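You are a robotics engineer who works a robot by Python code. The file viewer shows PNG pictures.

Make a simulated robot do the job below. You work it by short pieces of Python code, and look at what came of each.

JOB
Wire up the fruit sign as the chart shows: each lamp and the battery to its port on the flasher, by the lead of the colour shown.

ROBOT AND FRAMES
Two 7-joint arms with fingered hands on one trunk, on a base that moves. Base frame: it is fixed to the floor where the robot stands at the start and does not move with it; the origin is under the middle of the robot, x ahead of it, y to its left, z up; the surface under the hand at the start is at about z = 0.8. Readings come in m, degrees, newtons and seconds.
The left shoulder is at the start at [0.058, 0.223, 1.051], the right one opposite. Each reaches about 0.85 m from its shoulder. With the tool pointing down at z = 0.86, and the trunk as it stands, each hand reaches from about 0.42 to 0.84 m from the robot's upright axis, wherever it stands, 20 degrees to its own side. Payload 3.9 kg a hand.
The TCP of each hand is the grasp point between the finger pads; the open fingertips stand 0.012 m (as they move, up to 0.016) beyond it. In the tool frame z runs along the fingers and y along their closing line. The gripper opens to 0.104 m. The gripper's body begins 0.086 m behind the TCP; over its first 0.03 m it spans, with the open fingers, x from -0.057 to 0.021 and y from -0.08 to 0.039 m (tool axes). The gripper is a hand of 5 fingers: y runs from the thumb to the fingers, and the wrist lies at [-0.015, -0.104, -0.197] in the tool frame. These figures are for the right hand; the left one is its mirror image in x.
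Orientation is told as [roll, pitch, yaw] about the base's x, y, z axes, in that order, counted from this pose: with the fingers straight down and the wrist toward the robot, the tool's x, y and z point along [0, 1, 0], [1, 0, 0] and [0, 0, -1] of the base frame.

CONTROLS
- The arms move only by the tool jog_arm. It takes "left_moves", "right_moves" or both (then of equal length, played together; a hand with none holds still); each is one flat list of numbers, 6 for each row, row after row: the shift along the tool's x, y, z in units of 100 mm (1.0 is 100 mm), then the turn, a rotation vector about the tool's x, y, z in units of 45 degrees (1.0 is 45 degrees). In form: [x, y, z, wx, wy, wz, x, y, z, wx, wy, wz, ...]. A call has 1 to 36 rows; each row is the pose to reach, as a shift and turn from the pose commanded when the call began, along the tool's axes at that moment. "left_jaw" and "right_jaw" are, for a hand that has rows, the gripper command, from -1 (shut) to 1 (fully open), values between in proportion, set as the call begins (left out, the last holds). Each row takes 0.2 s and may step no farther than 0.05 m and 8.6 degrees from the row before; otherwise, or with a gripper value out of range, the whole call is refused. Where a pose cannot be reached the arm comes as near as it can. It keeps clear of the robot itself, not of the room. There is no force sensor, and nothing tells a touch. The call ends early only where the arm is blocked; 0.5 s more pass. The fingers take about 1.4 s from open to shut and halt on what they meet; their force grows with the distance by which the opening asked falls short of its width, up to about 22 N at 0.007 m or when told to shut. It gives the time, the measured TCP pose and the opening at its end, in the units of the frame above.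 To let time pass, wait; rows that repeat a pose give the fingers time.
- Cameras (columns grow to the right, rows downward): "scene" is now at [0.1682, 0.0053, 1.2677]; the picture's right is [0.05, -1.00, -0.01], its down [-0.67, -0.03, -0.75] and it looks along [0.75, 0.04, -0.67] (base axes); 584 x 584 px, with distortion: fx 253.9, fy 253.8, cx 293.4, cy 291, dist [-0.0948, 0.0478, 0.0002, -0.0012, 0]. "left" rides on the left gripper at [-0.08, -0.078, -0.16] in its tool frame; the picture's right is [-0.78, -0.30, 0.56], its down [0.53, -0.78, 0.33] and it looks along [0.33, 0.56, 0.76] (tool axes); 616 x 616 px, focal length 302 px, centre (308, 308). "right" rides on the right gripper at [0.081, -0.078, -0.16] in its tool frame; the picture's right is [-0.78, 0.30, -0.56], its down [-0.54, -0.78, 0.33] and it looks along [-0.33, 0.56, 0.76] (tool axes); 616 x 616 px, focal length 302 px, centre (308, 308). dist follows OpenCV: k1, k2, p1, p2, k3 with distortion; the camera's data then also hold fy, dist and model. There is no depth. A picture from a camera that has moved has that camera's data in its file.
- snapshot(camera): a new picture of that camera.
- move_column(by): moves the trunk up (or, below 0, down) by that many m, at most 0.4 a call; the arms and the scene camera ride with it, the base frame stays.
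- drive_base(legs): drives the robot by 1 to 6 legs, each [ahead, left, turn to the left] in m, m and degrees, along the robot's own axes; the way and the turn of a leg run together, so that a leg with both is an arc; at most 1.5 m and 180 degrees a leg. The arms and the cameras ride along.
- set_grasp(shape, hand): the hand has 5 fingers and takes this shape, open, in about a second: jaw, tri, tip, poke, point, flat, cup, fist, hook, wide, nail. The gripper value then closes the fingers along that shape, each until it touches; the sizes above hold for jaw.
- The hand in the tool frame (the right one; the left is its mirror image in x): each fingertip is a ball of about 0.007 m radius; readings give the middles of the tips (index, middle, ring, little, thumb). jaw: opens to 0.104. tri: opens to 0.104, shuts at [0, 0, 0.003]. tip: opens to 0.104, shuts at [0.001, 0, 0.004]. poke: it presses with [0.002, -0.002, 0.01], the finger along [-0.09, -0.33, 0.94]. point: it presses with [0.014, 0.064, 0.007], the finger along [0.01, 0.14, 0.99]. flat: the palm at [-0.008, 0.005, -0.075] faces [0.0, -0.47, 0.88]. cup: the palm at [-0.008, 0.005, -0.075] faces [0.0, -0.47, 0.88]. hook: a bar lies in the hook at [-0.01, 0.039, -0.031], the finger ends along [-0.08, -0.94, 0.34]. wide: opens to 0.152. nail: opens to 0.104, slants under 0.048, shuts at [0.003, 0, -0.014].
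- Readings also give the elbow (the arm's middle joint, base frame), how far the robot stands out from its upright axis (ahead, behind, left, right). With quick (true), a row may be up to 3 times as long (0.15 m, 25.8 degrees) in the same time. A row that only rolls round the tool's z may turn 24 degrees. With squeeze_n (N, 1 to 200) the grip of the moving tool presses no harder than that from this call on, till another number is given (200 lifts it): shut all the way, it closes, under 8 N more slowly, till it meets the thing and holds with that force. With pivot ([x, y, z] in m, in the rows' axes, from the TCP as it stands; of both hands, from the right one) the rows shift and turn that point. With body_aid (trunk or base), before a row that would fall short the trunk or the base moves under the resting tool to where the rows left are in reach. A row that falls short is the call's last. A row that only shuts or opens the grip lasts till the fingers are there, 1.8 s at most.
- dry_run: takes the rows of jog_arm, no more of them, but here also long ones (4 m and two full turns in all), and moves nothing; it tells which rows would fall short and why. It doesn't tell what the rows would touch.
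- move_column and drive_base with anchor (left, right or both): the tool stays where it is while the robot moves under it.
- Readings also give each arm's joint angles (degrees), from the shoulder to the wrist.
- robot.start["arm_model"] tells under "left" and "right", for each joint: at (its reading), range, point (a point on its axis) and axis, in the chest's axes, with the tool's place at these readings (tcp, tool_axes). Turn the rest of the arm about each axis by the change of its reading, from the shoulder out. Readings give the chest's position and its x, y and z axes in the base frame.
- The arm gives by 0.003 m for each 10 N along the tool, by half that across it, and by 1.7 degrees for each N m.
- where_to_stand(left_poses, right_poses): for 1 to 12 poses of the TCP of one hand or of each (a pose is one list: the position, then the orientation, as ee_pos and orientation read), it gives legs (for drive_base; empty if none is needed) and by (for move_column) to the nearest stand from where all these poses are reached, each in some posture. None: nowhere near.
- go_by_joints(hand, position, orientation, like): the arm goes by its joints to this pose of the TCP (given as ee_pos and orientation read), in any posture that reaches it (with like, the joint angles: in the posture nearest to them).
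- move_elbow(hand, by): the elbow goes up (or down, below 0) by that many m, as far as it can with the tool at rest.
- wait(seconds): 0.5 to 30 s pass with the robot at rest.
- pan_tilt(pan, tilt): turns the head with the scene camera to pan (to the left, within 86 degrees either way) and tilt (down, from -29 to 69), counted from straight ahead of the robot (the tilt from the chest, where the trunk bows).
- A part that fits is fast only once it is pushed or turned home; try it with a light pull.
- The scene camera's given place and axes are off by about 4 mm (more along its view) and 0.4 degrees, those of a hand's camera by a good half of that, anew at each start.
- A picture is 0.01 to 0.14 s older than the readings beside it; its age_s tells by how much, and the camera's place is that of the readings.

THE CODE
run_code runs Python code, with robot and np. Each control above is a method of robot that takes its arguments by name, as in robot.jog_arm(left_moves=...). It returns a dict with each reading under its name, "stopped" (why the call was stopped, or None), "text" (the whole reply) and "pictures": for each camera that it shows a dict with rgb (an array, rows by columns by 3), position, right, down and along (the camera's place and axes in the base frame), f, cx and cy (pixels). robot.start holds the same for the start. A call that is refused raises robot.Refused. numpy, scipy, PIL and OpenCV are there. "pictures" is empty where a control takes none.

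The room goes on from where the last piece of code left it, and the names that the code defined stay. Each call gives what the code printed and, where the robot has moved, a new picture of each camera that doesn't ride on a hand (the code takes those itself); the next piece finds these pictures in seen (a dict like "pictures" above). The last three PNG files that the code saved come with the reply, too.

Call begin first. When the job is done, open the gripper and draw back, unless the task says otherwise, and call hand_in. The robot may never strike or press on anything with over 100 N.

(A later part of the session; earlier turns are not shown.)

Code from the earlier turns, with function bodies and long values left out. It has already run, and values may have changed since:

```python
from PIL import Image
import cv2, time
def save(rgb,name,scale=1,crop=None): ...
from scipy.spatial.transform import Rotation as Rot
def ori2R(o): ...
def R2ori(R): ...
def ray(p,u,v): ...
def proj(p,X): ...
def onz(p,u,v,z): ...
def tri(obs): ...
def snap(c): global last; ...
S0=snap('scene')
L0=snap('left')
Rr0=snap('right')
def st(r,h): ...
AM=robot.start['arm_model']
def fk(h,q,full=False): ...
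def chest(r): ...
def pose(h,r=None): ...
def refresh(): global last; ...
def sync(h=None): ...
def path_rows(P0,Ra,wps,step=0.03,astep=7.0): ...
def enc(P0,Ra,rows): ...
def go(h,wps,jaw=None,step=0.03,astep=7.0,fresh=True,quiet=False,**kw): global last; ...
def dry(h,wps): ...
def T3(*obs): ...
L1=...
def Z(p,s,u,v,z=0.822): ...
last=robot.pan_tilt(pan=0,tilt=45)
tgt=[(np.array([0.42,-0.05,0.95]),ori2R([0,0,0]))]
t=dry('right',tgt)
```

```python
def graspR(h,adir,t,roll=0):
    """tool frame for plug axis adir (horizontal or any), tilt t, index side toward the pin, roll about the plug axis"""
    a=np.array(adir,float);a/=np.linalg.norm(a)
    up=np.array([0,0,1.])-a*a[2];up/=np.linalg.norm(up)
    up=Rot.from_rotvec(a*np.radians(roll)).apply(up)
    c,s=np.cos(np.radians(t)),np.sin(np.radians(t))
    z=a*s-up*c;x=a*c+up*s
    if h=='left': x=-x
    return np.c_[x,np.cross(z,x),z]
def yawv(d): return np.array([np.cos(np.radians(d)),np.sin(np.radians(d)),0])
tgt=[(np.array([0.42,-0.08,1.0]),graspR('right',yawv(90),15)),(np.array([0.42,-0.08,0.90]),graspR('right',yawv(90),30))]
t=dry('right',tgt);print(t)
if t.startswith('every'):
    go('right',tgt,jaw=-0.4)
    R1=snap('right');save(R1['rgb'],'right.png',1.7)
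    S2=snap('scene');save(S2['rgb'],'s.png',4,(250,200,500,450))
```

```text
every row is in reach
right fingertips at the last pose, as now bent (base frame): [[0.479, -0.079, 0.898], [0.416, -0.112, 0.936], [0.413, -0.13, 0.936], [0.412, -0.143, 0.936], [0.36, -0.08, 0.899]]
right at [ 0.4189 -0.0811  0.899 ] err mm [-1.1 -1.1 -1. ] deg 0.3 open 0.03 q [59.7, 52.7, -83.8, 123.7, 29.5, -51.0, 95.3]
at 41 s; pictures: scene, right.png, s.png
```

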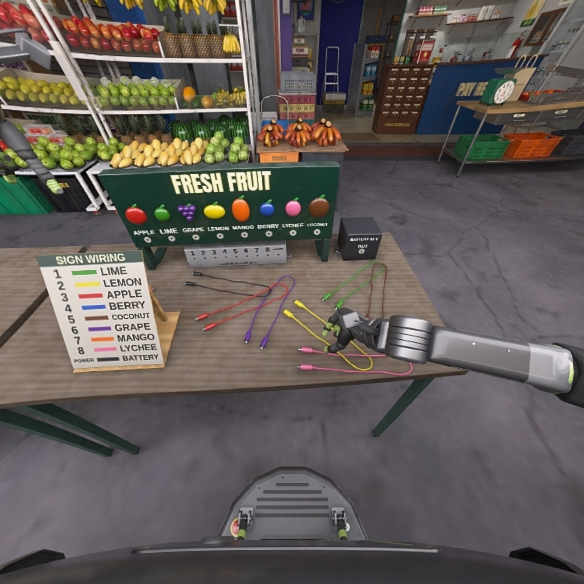

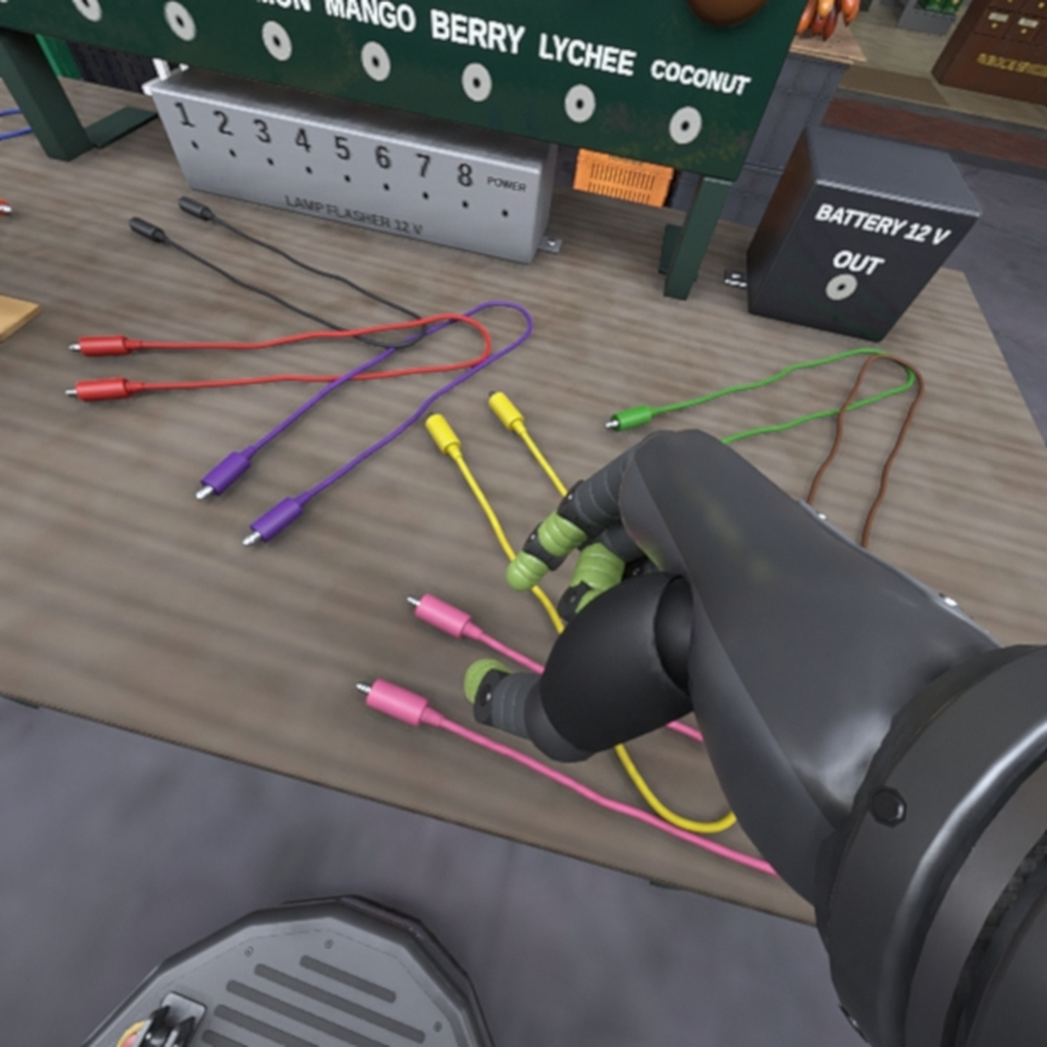

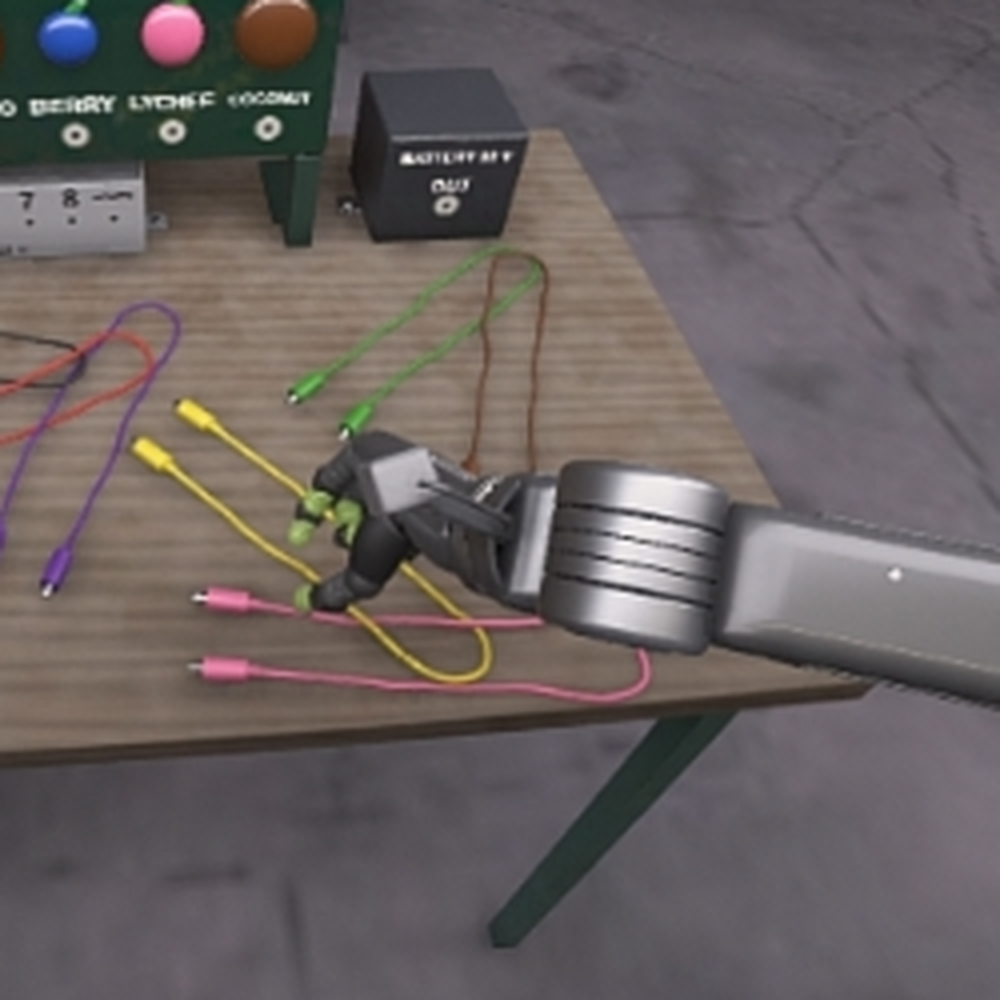

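```python
def mount(h,p,r):
    P,R=pose(h,r);C=np.c_[p['right'],p['down'],p['along']]
    return R.T@(p['position']-P),R.T@C
MS={'left':[mount('left',L0,robot.start)],'right':[mount('right',Rr0,robot.start)]}
for h in MS:
    p=snap(h);MS[h].append(mount(h,p,last));print(MS[h])
sync()
go('right',[(np.array([0.42,-0.05,1.12]),graspR('right',yawv(90),38))],jaw=-0.68)
tgt=[(np.array([0.46,0.35,1.25]),ori2R([0,0,20])),(np.array([0.46,0.20,1.22]),graspR('left',yawv(-90),45))]
t=dry('left',tgt);print(t)
if t.startswith('every'):
    go('left',tgt)
    L2=snap('left');save(L2['rgb'],'left.png',1.7)
last=robot.pan_tilt(pan=0,tilt=50)
S2=snap('scene');save(S2['rgb'],'s.png',4,(170,170,420,420))
```

```text
Traceback (most recent call last):
  File "code10", line 7, in <module>
    p=snap(h);MS[h].append(mount(h,p,last));print(MS[h])
                           ~~~~~^^^^^^^^^^
  File "code10", line 3, in mount
    P,R=pose(h,r);C=np.c_[p['right'],p['down'],p['along']]
        ~~~~^^^^^
  File "code4", line 15, in pose
    return np.array(r[h+'_ee_pos']),ori2R(r[h+'_orientation'])
                    ~^^^^^^^^^^^^^
KeyError: 'left_ee_pos'
at 43 s; pictures: none, as the robot has not moved
```

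```python
def snap(c):
    r=robot.snapshot(camera=c);p=r['pictures'][c]
    return p
def refresh(s=0.5):
    global last;last=robot.wait(seconds=s);return last
print(robot.snapshot(camera='right').keys())
refresh()
for h in MS:
    p=snap(h);MS[h].append(mount(h,p,last));print(MS[h])
sync()
go('right',[(np.array([0.42,-0.05,1.12]),graspR('right',yawv(90),38))],jaw=-0.68)
tgt=[(np.array([0.46,0.35,1.25]),ori2R([0,0,20])),(np.array([0.46,0.20,1.22]),graspR('left',yawv(-90),45))]
t=dry('left',tgt);print(t)
if t.startswith('every'):
    go('left',tgt)
    L2=snap('left');save(L2['rgb'],'left.png',1.7)
last=robot.pan_tilt(pan=0,tilt=50)
S2=snap('scene');save(S2['rgb'],'s.png',4,(170,170,420,420))
```

```text
dict_keys(['stopped', 'text', 'taken', 'pictures'])
[(array([-0.0824, -0.0784, -0.16  ]), array([[-0.7774,  0.5333,  0.3334],
       [-0.296 , -0.778 ,  0.5542],
       [ 0.5548,  0.3322,  0.7628]])), (array([-0.0811, -0.0789, -0.1602]), array([[-0.7758,  0.5347,  0.335 ],
       [-0.2958, -0.777 ,  0.5557],
       [ 0.5574,  0.332 ,  0.761 ]]))]
[(array([ 0.0822, -0.0771, -0.1602]), array([[-0.7761, -0.5345, -0.3348],
       [ 0.296 , -0.7774,  0.5549],
       [-0.5569,  0.3316,  0.7616]])), (array([ 0.0814, -0.0778, -0.158 ]), array([[-0.7756, -0.5343, -0.336 ],
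       [ 0.2948, -0.7775,  0.5556],
       [-0.5581,  0.3319,  0.7605]]))]
right at [ 0.4198 -0.0511  1.122 ] err mm [-0.2 -1.1  2. ] deg 0.1 open 0.0159 q [83.9, 51.1, -68.9, 129.4, 63.7, -64.9, 94.7]
every row is in reach
left fingertips at the last pose, as now bent (base frame): [[0.516, 0.2, 1.22], [0.454, 0.241, 1.248], [0.45, 0.258, 1.242], [0.45, 0.271, 1.238], [0.398, 0.201, 1.22]]
left at [0.4586 0.2009 1.2194] err mm [-1.4  0.9 -0.6] deg 0.2 open 0.0977 q [78.1, 67.4, -47.5, 111.9, 96.0, -64.4, 60.3]
at 55 s; pictures: scene, left.png, s.png
```

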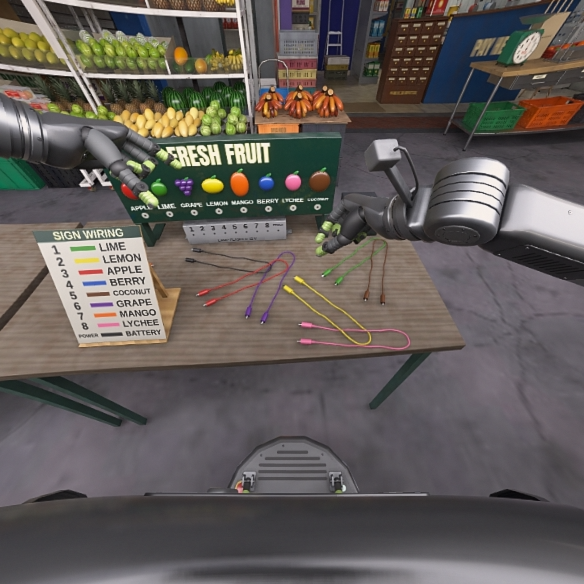

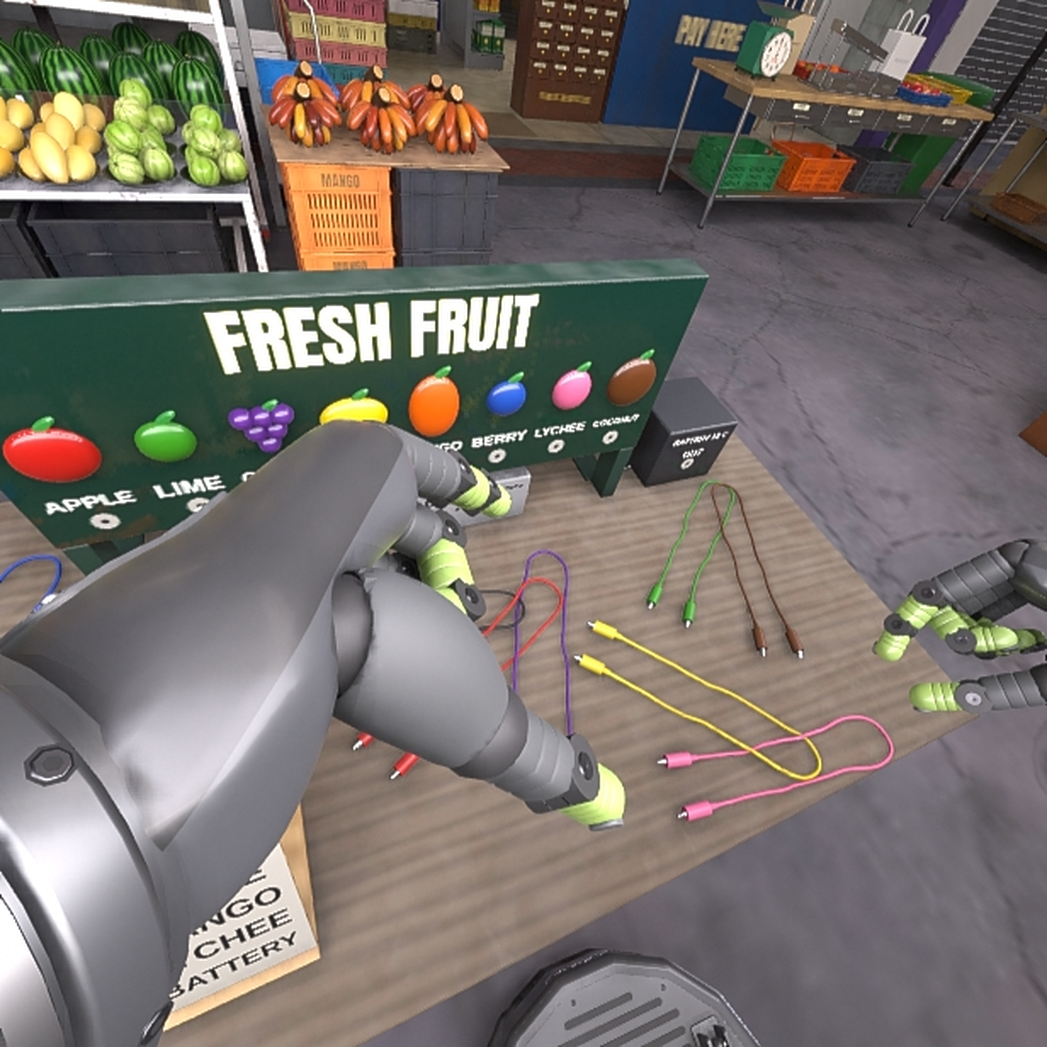

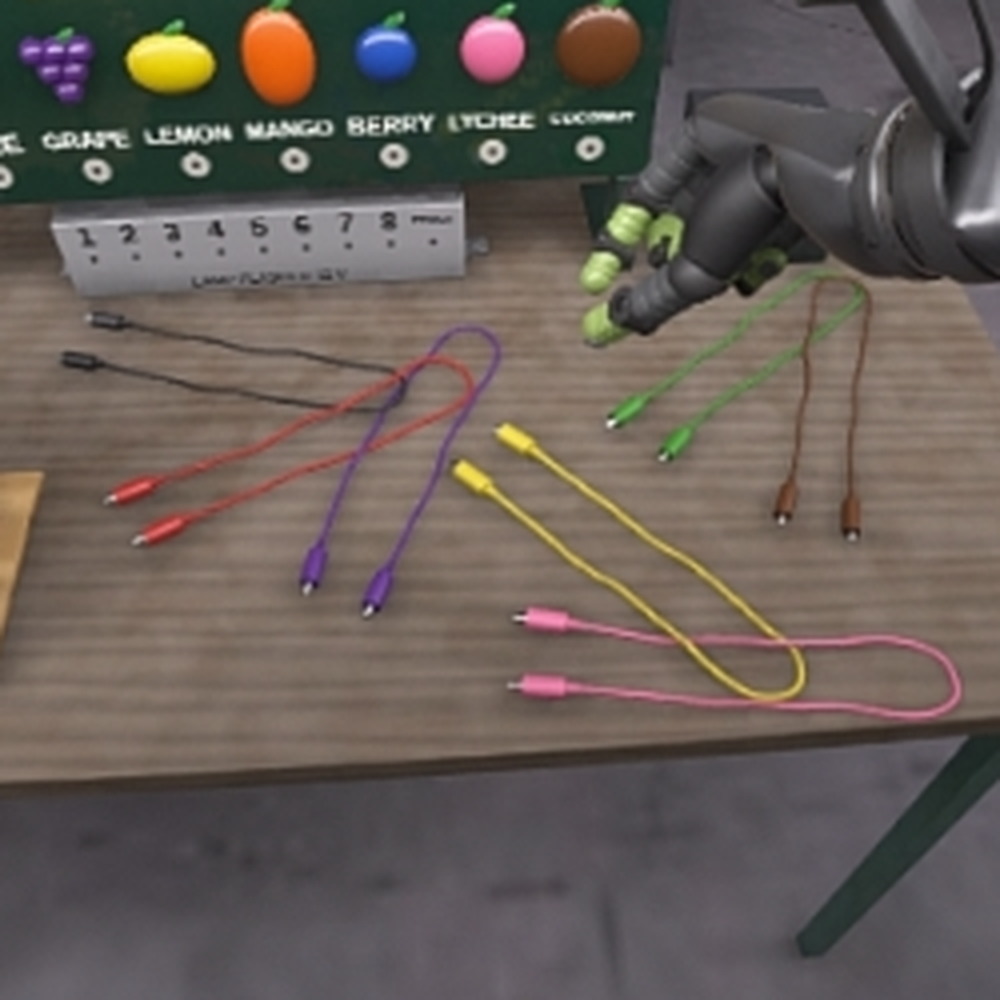

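```python
cam=S2['position'];print(cam)
Pt=np.array([0.40,-0.03,1.27])
for roll in (30,-30):
    R=graspR('right',yawv(90),38,roll);print(roll,R[:,1],(Pt-cam)/np.linalg.norm(Pt-cam))
R=graspR('right',yawv(90),38,30)
tgt=[(Pt,R)]
t=dry('right',tgt);print(t)
if t.startswith('every'):
    go('right',tgt)
    last=robot.pan_tilt(pan=-10,tilt=30)
    S3=snap('scene');im=cv2.resize(S3['rgb'],None,fx=5,fy=5,interpolation=cv2.INTER_CUBIC)
    P,R=pose('right')
    for t_,col in ((30,(255,0,0)),(40,(0,0,255))):
        a=np.array([np.cos(np.radians(t_)),0,np.sin(np.radians(t_))]);dn=np.array([-a[2],0,a[0]])
        o=np.array([0,0,0.004])+dn*0.007
        u=[tuple(((proj(S3,P+R@(o+a*s))+.5)*5).astype(int)) for s in (0.02,-0.1)]
        cv2.line(im,u[0],u[1],col,1)
    c=(proj(S3,P)*5).astype(int)
    save(im,'s.png',1,(c[0]-250,c[1]-650,c[0]+750,c[1]+250))
    L2=snap('left');save(L2['rgb'],'left.png',1.7)
```

```text
[0.077  0.0009 1.4176]
30 [ 0.866 -0.    -0.5  ] [ 0.9061 -0.0867 -0.4141]
-30 [ 0.866 -0.     0.5  ] [ 0.9061 -0.0867 -0.4141]
every row is in reach
right fingertips at the last pose, as now bent (base frame): [[0.412, -0.026, 1.259], [0.413, -0.065, 1.298], [0.408, -0.082, 1.297], [0.407, -0.095, 1.296], [0.385, -0.027, 1.275]]
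right at [ 0.3999 -0.0275  1.2695] err mm [-0.1  2.5 -0.5] deg 0.2 open 0.0159 q [102.8, 34.6, -61.0, 99.0, 105.0, -90.6, 92.9]
at 61 s; pictures: scene, s.png, left.png
```

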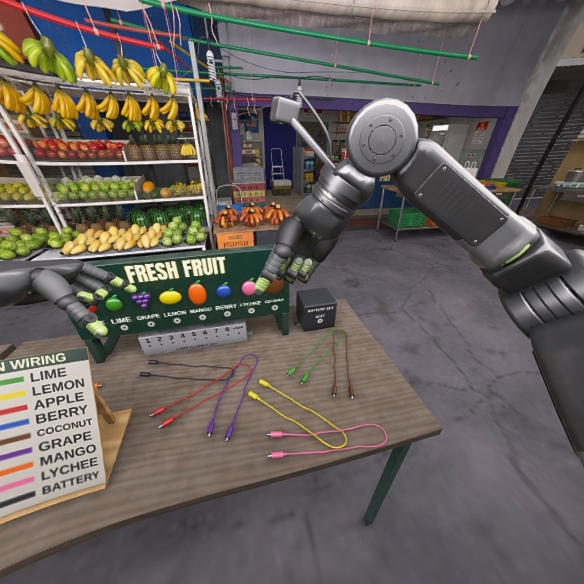

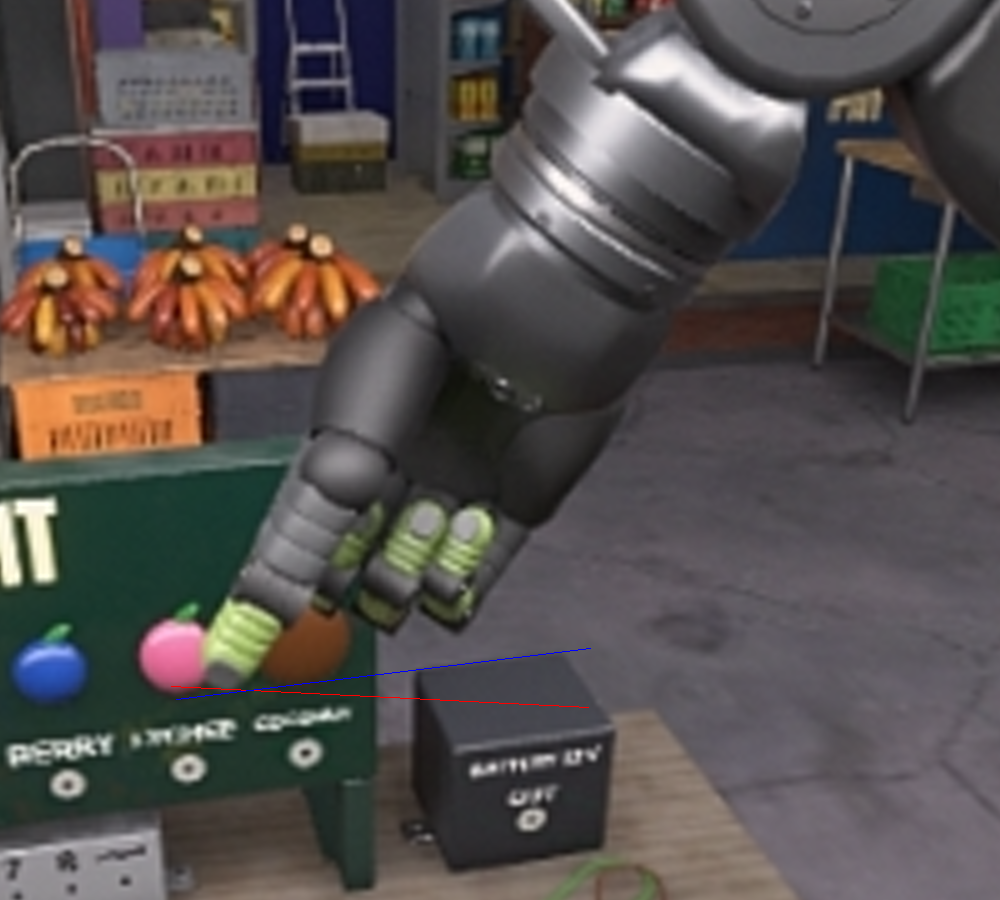

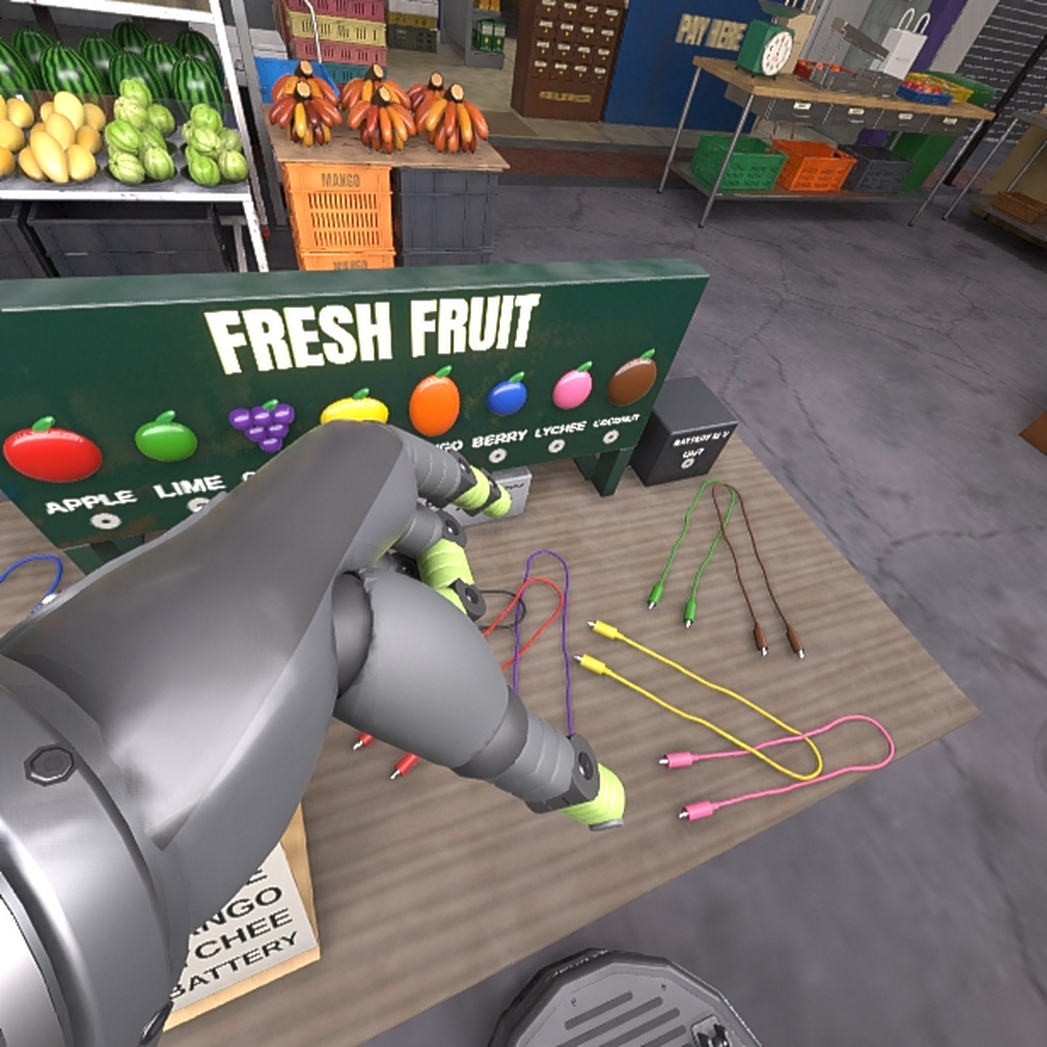

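```python
HS=np.array([[0,.02,.004,.008],[.002,.031,-.012,.009],[.004,.044,-.03,.011],[.008,.03,-.075,.017],[.006,.038,-.052,.013],
 [0,-.02,.003,.008],[0,-.034,-.017,.011],[.003,-.042,-.055,.016],[0,-.035,-.09,.024],
 [-.012,.02,-.028,.010],[-.028,.015,-.035,.010],[-.043,.01,-.045,.010],[-.02,.01,-.08,.035],[-.017,-.035,-.11,.042],[-.015,-.07,-.15,.042],
 [-.015,-.104,-.197,.06],[.085,-.085,-.17,.03],[.05,-.09,-.17,.02],[.07,-.12,-.2,.015]])
HN=['itip','idip','ipip','imcp','iprox','ttip','tip','tmcp','tbase','mid','ring','lit','palm','palm2','cuff','wrist','cam','camarm','camwire']
def box(c,half,R=np.eye(3)): return (np.array(c,float),np.array(half,float),R)
Rz=lambda d:Rot.from_euler('z',d,degrees=True).as_matrix()
ZT=0.814
OBS={'table':box([0.66,0.5,ZT-0.02],[0.32,0.98,0.02],Rz(3.3)),
 'sign':box([0.817,0.205,1.04],[0.02,0.335,0.13],Rz(3.3)),
 'lamps':box([0.80,0.205,1.035],[0.022,0.315,0.045],Rz(3.3)),
 'flasher':box([0.838,0.205,0.855],[0.04,0.175,0.045],Rz(3.3)),
 'legL':box([0.80,0.50,0.86],[0.02,0.015,0.05]),'legR':box([0.835,-0.10,0.86],[0.02,0.015,0.05]),
 'batt':box([0.85,-0.235,0.87],[0.05,0.06,0.06],Rz(3.3)),
 'chart':box([0.468,0.458,0.95],[0.006,0.12,0.155],Rz(4)@Rot.from_euler('y',31.5,degrees=True).as_matrix()),
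 'strut':box([0.535,0.462,0.92],[0.015,0.095,0.10],Rz(4)),
 'cbase':box([0.478,0.458,0.818],[0.10,0.12,0.006],Rz(4))}
def sdf(b,X):
    c,hf,R=b;q=np.abs((X-c)@R)-hf
    return np.linalg.norm(np.maximum(q,0),axis=1)+np.minimum(q.max(1),0)
def spheres(h,q,ch,PR=None):
    c,C=ch;P,R,pts,ax=fk(h,q,True);P=c+C@P;R=C@R;pts=c+pts@C.T
    if PR is not None: P,R=PR
    S=HS.copy()
    if h=='left': S[:,0]*=-1
    X=list(P+S[:,:3]@R.T);r=list(S[:,3]);n=list(HN)
    for s in np.linspace(0.15,1,7): X.append(pts[5]+(pts[3]-pts[5])*s);r.append(.048 if s<.9 else .06);n.append('fore')
    for s in np.linspace(0.15,.8,4): X.append(pts[3]+(pts[1]-pts[3])*s);r.append(.06);n.append('upper')
    return np.array(X),np.array(r),n
def ik(h,P,R,q0,ch,it=60):
    c,C=ch;P=C.T@(P-c);R=C.T@R;q=np.array(q0,float);rg=np.array(AM[h]['range'])
    for k in range(it):
        p,r,pts,ax=fk(h,q,True)
        e=np.r_[P-p,0.3*Rot.from_matrix(R@r.T).as_rotvec()]
        if np.linalg.norm(e)<3e-4: break
        J=np.r_[np.cross(ax,p-pts).T,0.3*ax.T]
        w=np.ones(7)
        for _ in range(2):
            dq=w*((J*w).T@np.linalg.solve((J*w)@(J*w).T+1e-4*np.eye(6),e))
            w=np.where(((q>=rg[:,1]-.01)&(dq>0))|((q<=rg[:,0]+.01)&(dq<0)),0,w)
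        q=np.clip(q+np.clip(np.degrees(dq),-12,12),rg[:,0],rg[:,1])
    return q,np.linalg.norm(e)
def clear(h,q,ch,PR=None,other=None):
    X,r,n=spheres(h,q,ch,PR);out={}
    for k,b in OBS.items():
        d=sdf(b,X)-r
        for part,m in (('tips',[i<12 for i in range(len(n))]),('body',[i>=12 for i in range(len(n))])):
            dd=np.where(m,d,9);i=dd.argmin();out[(k,part)]=(dd[i],n[i])
    if other is not None:
        X2,r2,n2=other;D=np.linalg.norm(X[:,None]-X2[None],axis=2)-r[:,None]-r2[None]
        i,j=np.unravel_index(D.argmin(),D.shape);out[('arm','body')]=(D[i,j],n[i]+'/'+n2[j])
    return out
OTH={'left':'right','right':'left'}
def check(h,wps,thr=0.035,start=None):
    ch=chest(last);q=last[h+'_joint angles'];oth=spheres(OTH[h],last[OTH[h]+'_joint angles'],ch)
    worst={};emax=0
    for P,R in path_rows(*pose(h),wps,0.02,6):
        q,e=ik(h,P,R,q,ch);emax=max(emax,e)
        for k,v in clear(h,q,ch,(P,R),oth).items():
            if k not in worst or v[0]<worst[k][0]: worst[k]=v
    return {k[0]+':'+v[1]:round(v[0]*1000) for k,v in worst.items() if v[0]<thr},round(emax,4),np.round(q)
def now(h,thr=0.05):
    ch=chest(last);oth=spheres(OTH[h],last[OTH[h]+'_joint angles'],ch)
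    return {k[0]+':'+v[1]:round(v[0]*1000) for k,v in clear(h,last[h+'_joint angles'],ch,pose(h),oth).items() if v[0]<thr}
def safe(h,wps,minc=12,allow=(),**kw):
    c,e,q=check(h,wps);t=dry(h,wps)
    bad={k:v for k,v in c.items() if v<minc and not any(k.startswith(a) or k.endswith(a) for a in allow)}
    if bad or not t.startswith('every'):
        print('NOT MOVED',h,bad,e,q,t.split('\n')[0]);return False
    if c: print('  clearance',c)
    return go(h,wps,**kw)
print('batt',T3((R1,1.7,842,287),(L2,1.7,687,463)))
print('batt fl top',T3((R1,1.7,817,180),(L2,1.7,671,429)),T3((R1,1.7,981,216),(L2,1.7,737,421)),T3((R1,1.7,881,338),(L2,1.7,708,474)))
safe('left',[(np.array([0.42,0.36,1.27]),graspR('left',yawv(-80),35))])
safe('right',[(np.array([0.42,-0.12,1.15]),graspR('right',yawv(70),35))])
last=robot.drive_base(legs=[[0.11,0.12,0]]);print(last['text'])
last=robot.pan_tilt(pan=0,tilt=40)
print(now('left',.1),now('right',.1))
```

```text
batt (array([ 0.8418, -0.2571,  0.8432]), [array([ 1.8, -1. ]), array([-0.7,  0.6])])
batt fl top (array([ 0.8486, -0.1966,  0.9152]), [array([ 3.8, -2.6]), array([-1.5,  1.3])]) (array([ 0.8551, -0.3235,  0.9134]), [array([ 2.9, -1.4]), array([-1. ,  0.6])]) (array([ 0.8403, -0.3144,  0.8091]), [array([ 2.1, -1. ]), array([-0.8,  0.6])])
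left at [0.4183 0.3619 1.2713] err mm [-1.7  1.9  1.3] deg 0.4 open 0.0977 q [83.9, 80.4, -40.2, 102.5, 101.4, -82.7, 47.8]
right at [ 0.4219 -0.1206  1.1475] err mm [ 1.9 -0.6 -2.5] deg 0.1 open 0.0159 q [92.2, 57.4, -71.0, 134.7, 62.1, -79.0, 110.4]
clock: 69.9
left_ee_pos: [0.5312, 0.4837, 1.2706]
left_orientation: [-35.3, 0.0, 9.8]
left_opening: 0.0977
left_shape: tip
left_fingertips: [[-0.0004, 0.0579, 0.0026], [0.009, -0.004, -0.0471], [0.0251, -0.0081, -0.0543], [0.0368, -0.0078, -0.0613], [0.0005, -0.06, 0.002]]
left_joint angles: [83.7, 80.5, -40.4, 102.6, 101.5, -82.3, 47.6]
left_elbow: [0.194, 0.6619, 1.222]
right_ee_pos: [0.5348, -0.0005, 1.1468]
right_orientation: [34.9, 0.1, -20.0]
right_opening: 0.0159
right_shape: tip
right_fingertips: [[0.001, 0.0147, 0.0038], [-0.0093, -0.0038, -0.0464], [-0.0253, -0.0076, -0.0547], [-0.0364, -0.0084, -0.0624], [-0.0003, -0.0162, 0.003]]
right_joint angles: [92.2, 57.3, -71.0, 134.7, 62.1, -79.0, 110.4]
right_elbow: [0.3183, -0.3705, 1.2247]
trunk travel left (down, up): [-0.328, 0.063]
robot x, y, heading: [0.1087, 0.1175, -0.1]
stands out: [0.488, 0.349, 0.612, 0.556]
chest position: [0.0871, 0.1224, 1.2132]
chest axes: [[0.9999, 0.0009, -0.017], [-0.0009, 1.0, -0.0019], [0.017, 0.0019, 0.9999]]
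head pan, tilt: [-9.9, 29.9]
{} {}
at 71 s; pictures: scene
```

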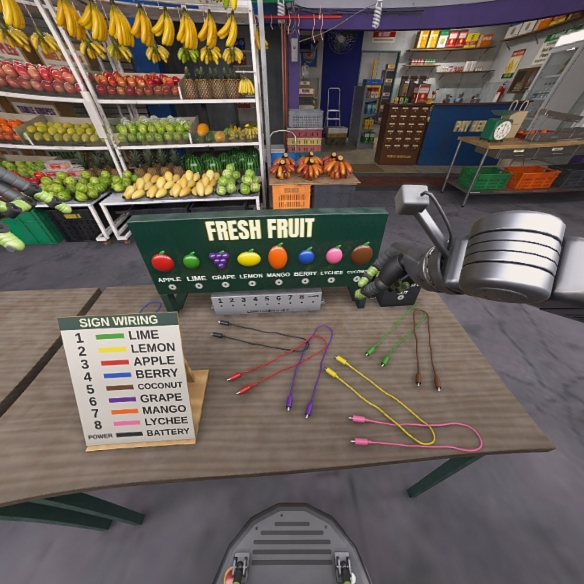

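```python
OBS['batt']=box([0.885,-0.258,0.865],[0.045,0.065,0.055],Rz(3.3))
LAMPS=['apple','lime','grape','lemon','mango','berry','lychee','coconut']
SK={}
for i,n in enumerate(LAMPS):
    y=0.2423+(3-i)*0.0801;SK[n]=np.array([0.795+(0.2423-y)*0.055,y,0.945])
for i in range(9):
    y=0.3547-i*0.0378;SK['p%d'%(i+1)]=np.array([0.787+(0.3547-y)*0.058,y,0.854])
SK['batt']=np.array([0.8418,-0.2571,0.848])
VIEWS=[]
def cal(h,plist):
    for P,yaw,t,roll in plist:
        if safe(h,[(np.array(P),graspR(h,yawv(yaw),t,roll))]):
            refresh();p=snap(h);VIEWS.append((h,p,pose(h)))
cal('right',[((0.58,-0.08,0.98),70,35,0),((0.66,-0.15,0.90),80,20,0),((0.66,0.02,0.90),100,10,0),((0.66,0.12,0.90),60,40,0),((0.68,0.10,0.90),3,40,45),((0.69,0.18,0.95),3,70,45),((0.70,0.0,0.93),3,40,10),((0.72,-0.1,0.90),20,50,50)])
def sheet(ims,name,cols=3,sc=0.8):
    ims=[cv2.resize(i,None,fx=sc,fy=sc,interpolation=cv2.INTER_AREA if sc<1 else cv2.INTER_CUBIC) for i in ims]
    H=max(i.shape[0] for i in ims);W=max(i.shape[1] for i in ims);rows=(len(ims)+cols-1)//cols
    o=np.zeros((H*rows,W*min(cols,len(ims)),3),np.uint8)
    for k,i in enumerate(ims): o[(k//cols)*H:(k//cols)*H+i.shape[0],(k%cols)*W:(k%cols)*W+i.shape[1]]=i
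    Image.fromarray(o).save(name)
sheet([v[1]['rgb'] for v in VIEWS],'sheet.png',3,0.75)
for h,p,(P,R) in VIEWS: print(R.T@(p['position']-P))
```

```text
right at [ 0.5779 -0.0811  0.982 ] err mm [-2.1 -1.1  2. ] deg 0.1 open 0.0159 q [68.3, 69.2, -80.9, 125.0, 38.3, -49.5, 104.1]
right at [ 0.6613 -0.1483  0.8981] err mm [ 1.3  1.7 -1.9] deg 0.2 open 0.0159 q [73.2, 59.6, -90.2, 95.9, 55.1, -39.0, 68.6]
right at [0.6603 0.019  0.901 ] err mm [ 0.3 -1.   1. ] deg 0.3 open 0.0159 q [78.2, 37.9, -93.8, 94.3, 51.3, -50.0, 63.6]
right at [0.6593 0.12   0.899 ] err mm [-0.7  0.  -1. ] deg 0.3 open 0.0159 q [57.7, 26.2, -79.4, 99.5, 11.8, -66.4, 125.0]
right at [0.678  0.0996 0.8993] err mm [-2.  -0.4 -0.7] deg 0.2 open 0.0159 q [43.1, 11.9, -48.7, 91.6, 17.7, -88.7, 162.4]
NOT MOVED right {} 0.0001 [ 29. -19. -37.  81. -38. -82. 172.] right hand would fall short: row 2 (row 2: the arm would meet the robot's body; short by 0.014 m and 4.0 degrees; another posture of the arm reaches the last pose; with body_aid the robot looks for a place from which the rows are in reach)
right at [ 0.7029 -0.0008  0.9295] err mm [ 2.9 -0.8 -0.5] deg 0.5 open 0.0159 q [54.4, 15.9, -60.8, 87.7, 7.2, -105.4, 150.7]
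right at [ 0.7199 -0.1016  0.8999] err mm [-0.1 -1.6 -0.1] deg 0.3 open 0.0159 q [38.8, 39.2, -37.3, 88.0, 46.9, -61.6, 133.5]
[ 0.0824 -0.0771 -0.1588]
[ 0.0812 -0.077  -0.1614]
[ 0.0813 -0.0776 -0.1585]
[ 0.0819 -0.0773 -0.16  ]
[ 0.0811 -0.0788 -0.159 ]
[ 0.0815 -0.0793 -0.1592]
[ 0.0809 -0.0792 -0.1597]
at 96 s; pictures: scene, sheet.png
```

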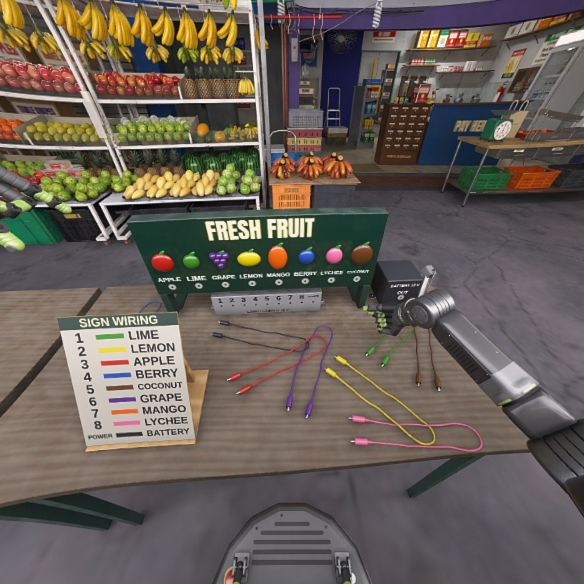

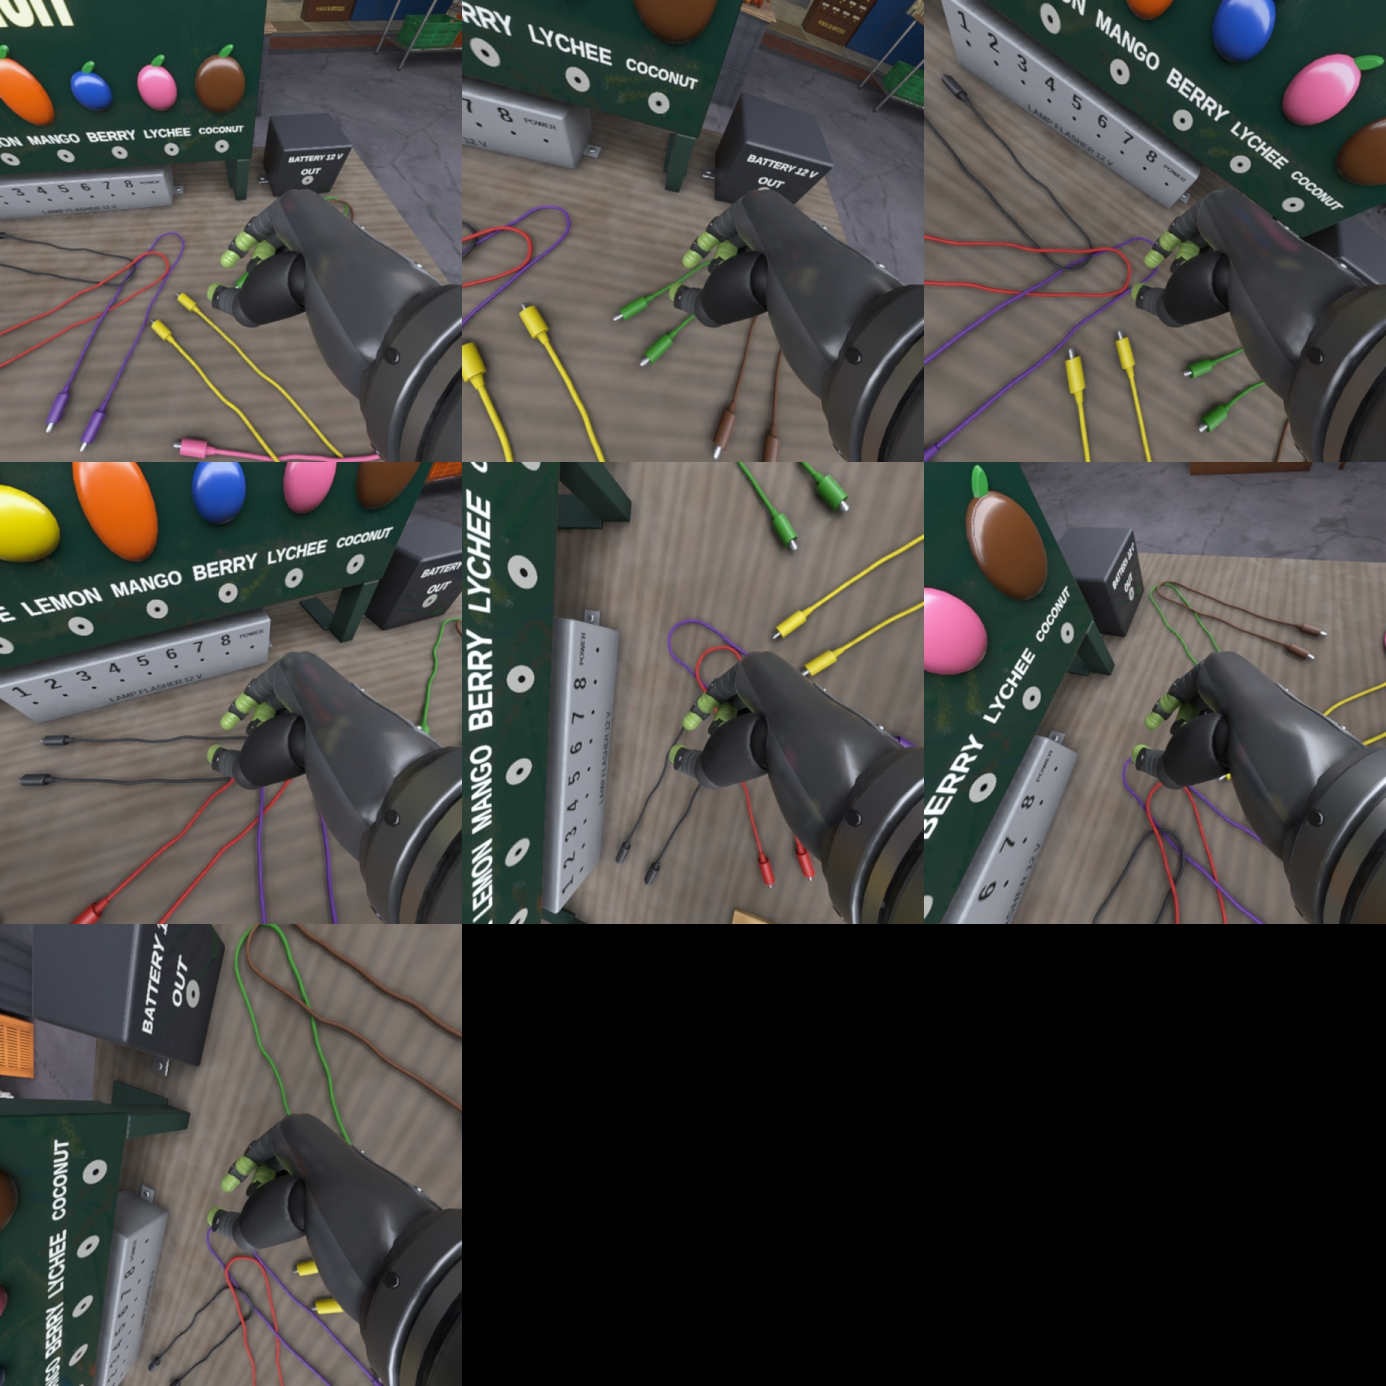

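```python
from scipy.optimize import least_squares
from scipy import ndimage as ndi
YAW=3.3
def axes_sign():
    n=yawv(YAW);return n,np.array([n[1],-n[0],0]),np.array([0,0,1.])  # inward normal, right, up
def rect(p,X,half=0.016,res=0.0002,ax=None):
    n,r,u=axes_sign()
    if ax is not None: r,u=ax
    g=np.arange(-half,half+1e-9,res);A,B=np.meshgrid(g,g)
    W=X+A.reshape(-1,1)*r-B.reshape(-1,1)*u
    uv=proj(p,W).astype(np.float32).reshape(len(g),len(g),2)
    return cv2.remap(p['rgb'],uv[...,0],uv[...,1],cv2.INTER_CUBIC),g,uv
def findsock(p,name,sr=0.009,dbg=None):
    X=SK[name];n,r,u=axes_sign()
    if (X-p['position'])@p['along']<0.05: return None
    c=proj(p,X);H=p['rgb'].shape[0]
    if c.min()<10 or c.max()>H-11: return None
    v=X-p['position']
    if v@n/np.linalg.norm(v)<0.15: return None
    im,g,uv=rect(p,X,0.022);gr=im.astype(float).mean(2)
    A,B=np.meshgrid(g,g);res=g[1]-g[0]
    k=np.arange(-0.008,0.00801,res);ka,kb=np.meshgrid(k,k);kr=np.hypot(ka,kb)
    k1=(kr<0.0022)*1.;k2=((kr>0.0042)&(kr<0.0075))*1.
    lo=cv2.filter2D(gr,-1,k1/k1.sum());hi=cv2.filter2D(gr,-1,k2/k2.sum());sd=np.sqrt(np.maximum(cv2.filter2D(gr**2,-1,k2/k2.sum())-hi**2,0))
    sc=(hi-lo-1.0*sd);sc[np.hypot(A,B)>sr]=-1e9
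    i,j=np.unravel_index(sc.argmax(),sc.shape);a,b=g[j],g[i]
    if sc[i,j]<18 or hi[i,j]<70: return None
    for _ in range(5):
        rr=np.hypot(A-a,B-b);bg=np.median(gr[(rr>0.0048)&(rr<0.007)]);mn=gr[rr<0.003].min()
        w=np.clip(bg-gr-0.25*(bg-mn),0,None)*(rr<0.005);a,b=(w*A).sum()/w.sum(),(w*B).sum()/w.sum()
    if dbg is not None:
        d=im.copy();cv2.drawMarker(d,(int(round((a-g[0])/res)),int(round((b-g[0])/res))),(255,0,0),cv2.MARKER_CROSS,8);cv2.putText(d,name,(2,22),0,.8,(255,255,0),2);dbg.append(d)
    return proj(p,X+a*r-b*u)
dbg=[];DET=[]
for h,p,_ in VIEWS:
    d={}
    for n in SK:
        c=findsock(p,n,dbg=dbg)
        if c is not None: d[n]=c
    DET.append(d);print(h,list(d))
sheet(dbg,'sheet.png',12,0.45)
```

```text
right ['mango', 'berry', 'lychee', 'coconut', 'p3', 'p4', 'p5', 'p6', 'p7', 'p8', 'p9', 'batt']
right ['berry', 'lychee', 'coconut', 'p8', 'p9']
right ['lemon', 'mango', 'berry', 'lychee', 'coconut', 'p1', 'p2', 'p3', 'p4', 'p5', 'p6', 'p7', 'p8', 'p9']
right ['lemon', 'mango', 'berry', 'lychee', 'p1', 'p2', 'p3', 'p4', 'p5', 'p6', 'p7', 'p8', 'p9', 'batt']
right ['lemon', 'mango', 'berry', 'lychee', 'p8']
right ['berry', 'lychee', 'batt']
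right ['p2', 'p3', 'p4', 'batt']
at 96 s; pictures: sheet.png
```

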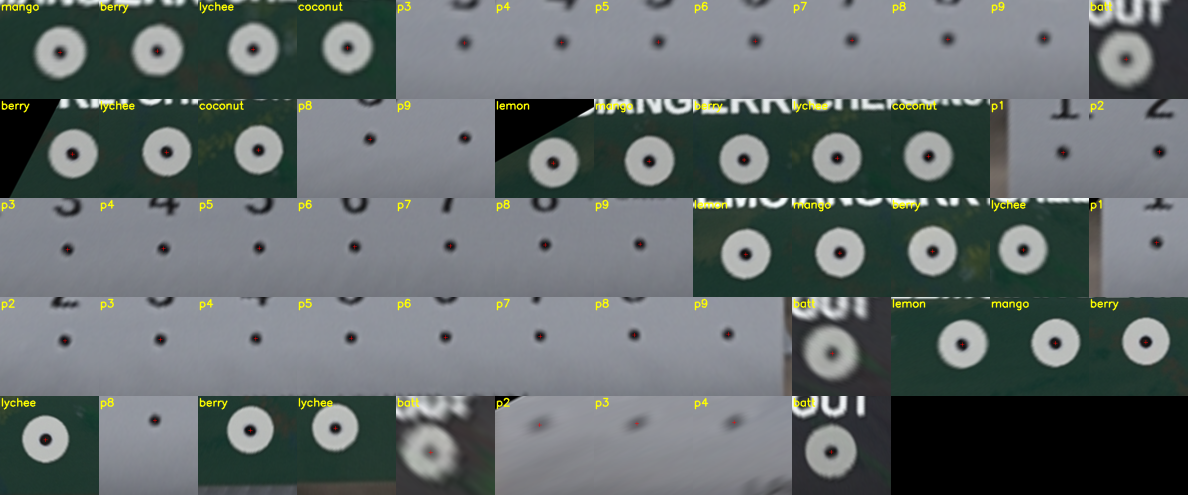

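```python
safe('right',[(np.array([0.64,-0.14,0.98]),graspR('right',yawv(40),40,20)),(np.array([0.52,-0.25,1.1]),graspR('right',yawv(70),35))])
safe('left',[(np.array([0.56,0.22,1.22]),graspR('left',yawv(-50),30)),(np.array([0.60,0.14,1.12]),graspR('left',yawv(-20),40,-20))])
refresh();VIEWS.append(('left',snap('left'),pose('left')))
for P,yaw,t,roll in [((0.62,0.12,1.0),-3,40,-20),((0.68,0.10,0.95),3,40,-45),((0.69,0.05,0.93),3,40,0),((0.66,0.02,0.98),-30,30,0)]:
    w=[(np.array(P),graspR('left',yawv(yaw),t,roll))]
    print(P,check('left',w),dry('left',w).split('\n')[0])
print(now('left',.2))
```

```text
right at [ 0.5194 -0.2496  1.1   ] err mm [-0.6  0.4  0. ] deg 0.3 open 0.0159 q [40.0, 105.7, -40.4, 121.6, 95.5, -34.5, 55.8]
left at [0.6019 0.1399 1.1174] err mm [ 1.9 -0.1 -2.6] deg 0.2 open 0.0977 q [94.9, 21.1, -80.7, 110.9, 58.4, -106.1, 172.0]
(0.62, 0.12, 1.0) ({}, np.float64(0.0173), array([  67.,    9.,  -72.,   97.,   28., -115.,  172.])) left hand would fall short: row 1, 2 (row 1: joint 6, 7 at its end (1 is at the shoulder); short by 0.008 m and 1.0 degrees; the last pose is in reach with the trunk moved by -0.05 m; with body_aid the robot looks for a place from which the rows are in reach)
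(0.68, 0.1, 0.95) ({}, np.float64(0.0), array([ 51.,   5., -52.,  89.,  18., -97., 172.])) every row is in reach
(0.69, 0.05, 0.93) ({}, np.float64(0.0002), array([  74.,  -22.,  -94.,   40.,   32., -104.,  169.])) every row is in reach
(0.66, 0.02, 0.98) ({}, np.float64(0.0), array([  88.,   -8., -100.,   74.,   47.,  -96.,  154.])) every row is in reach
{'sign:itip': 181, 'lamps:itip': 164, 'chart:imcp': 149, 'chart:fore': 128, 'strut:ipip': 200, 'strut:fore': 175}
at 108 s; pictures: scene
```

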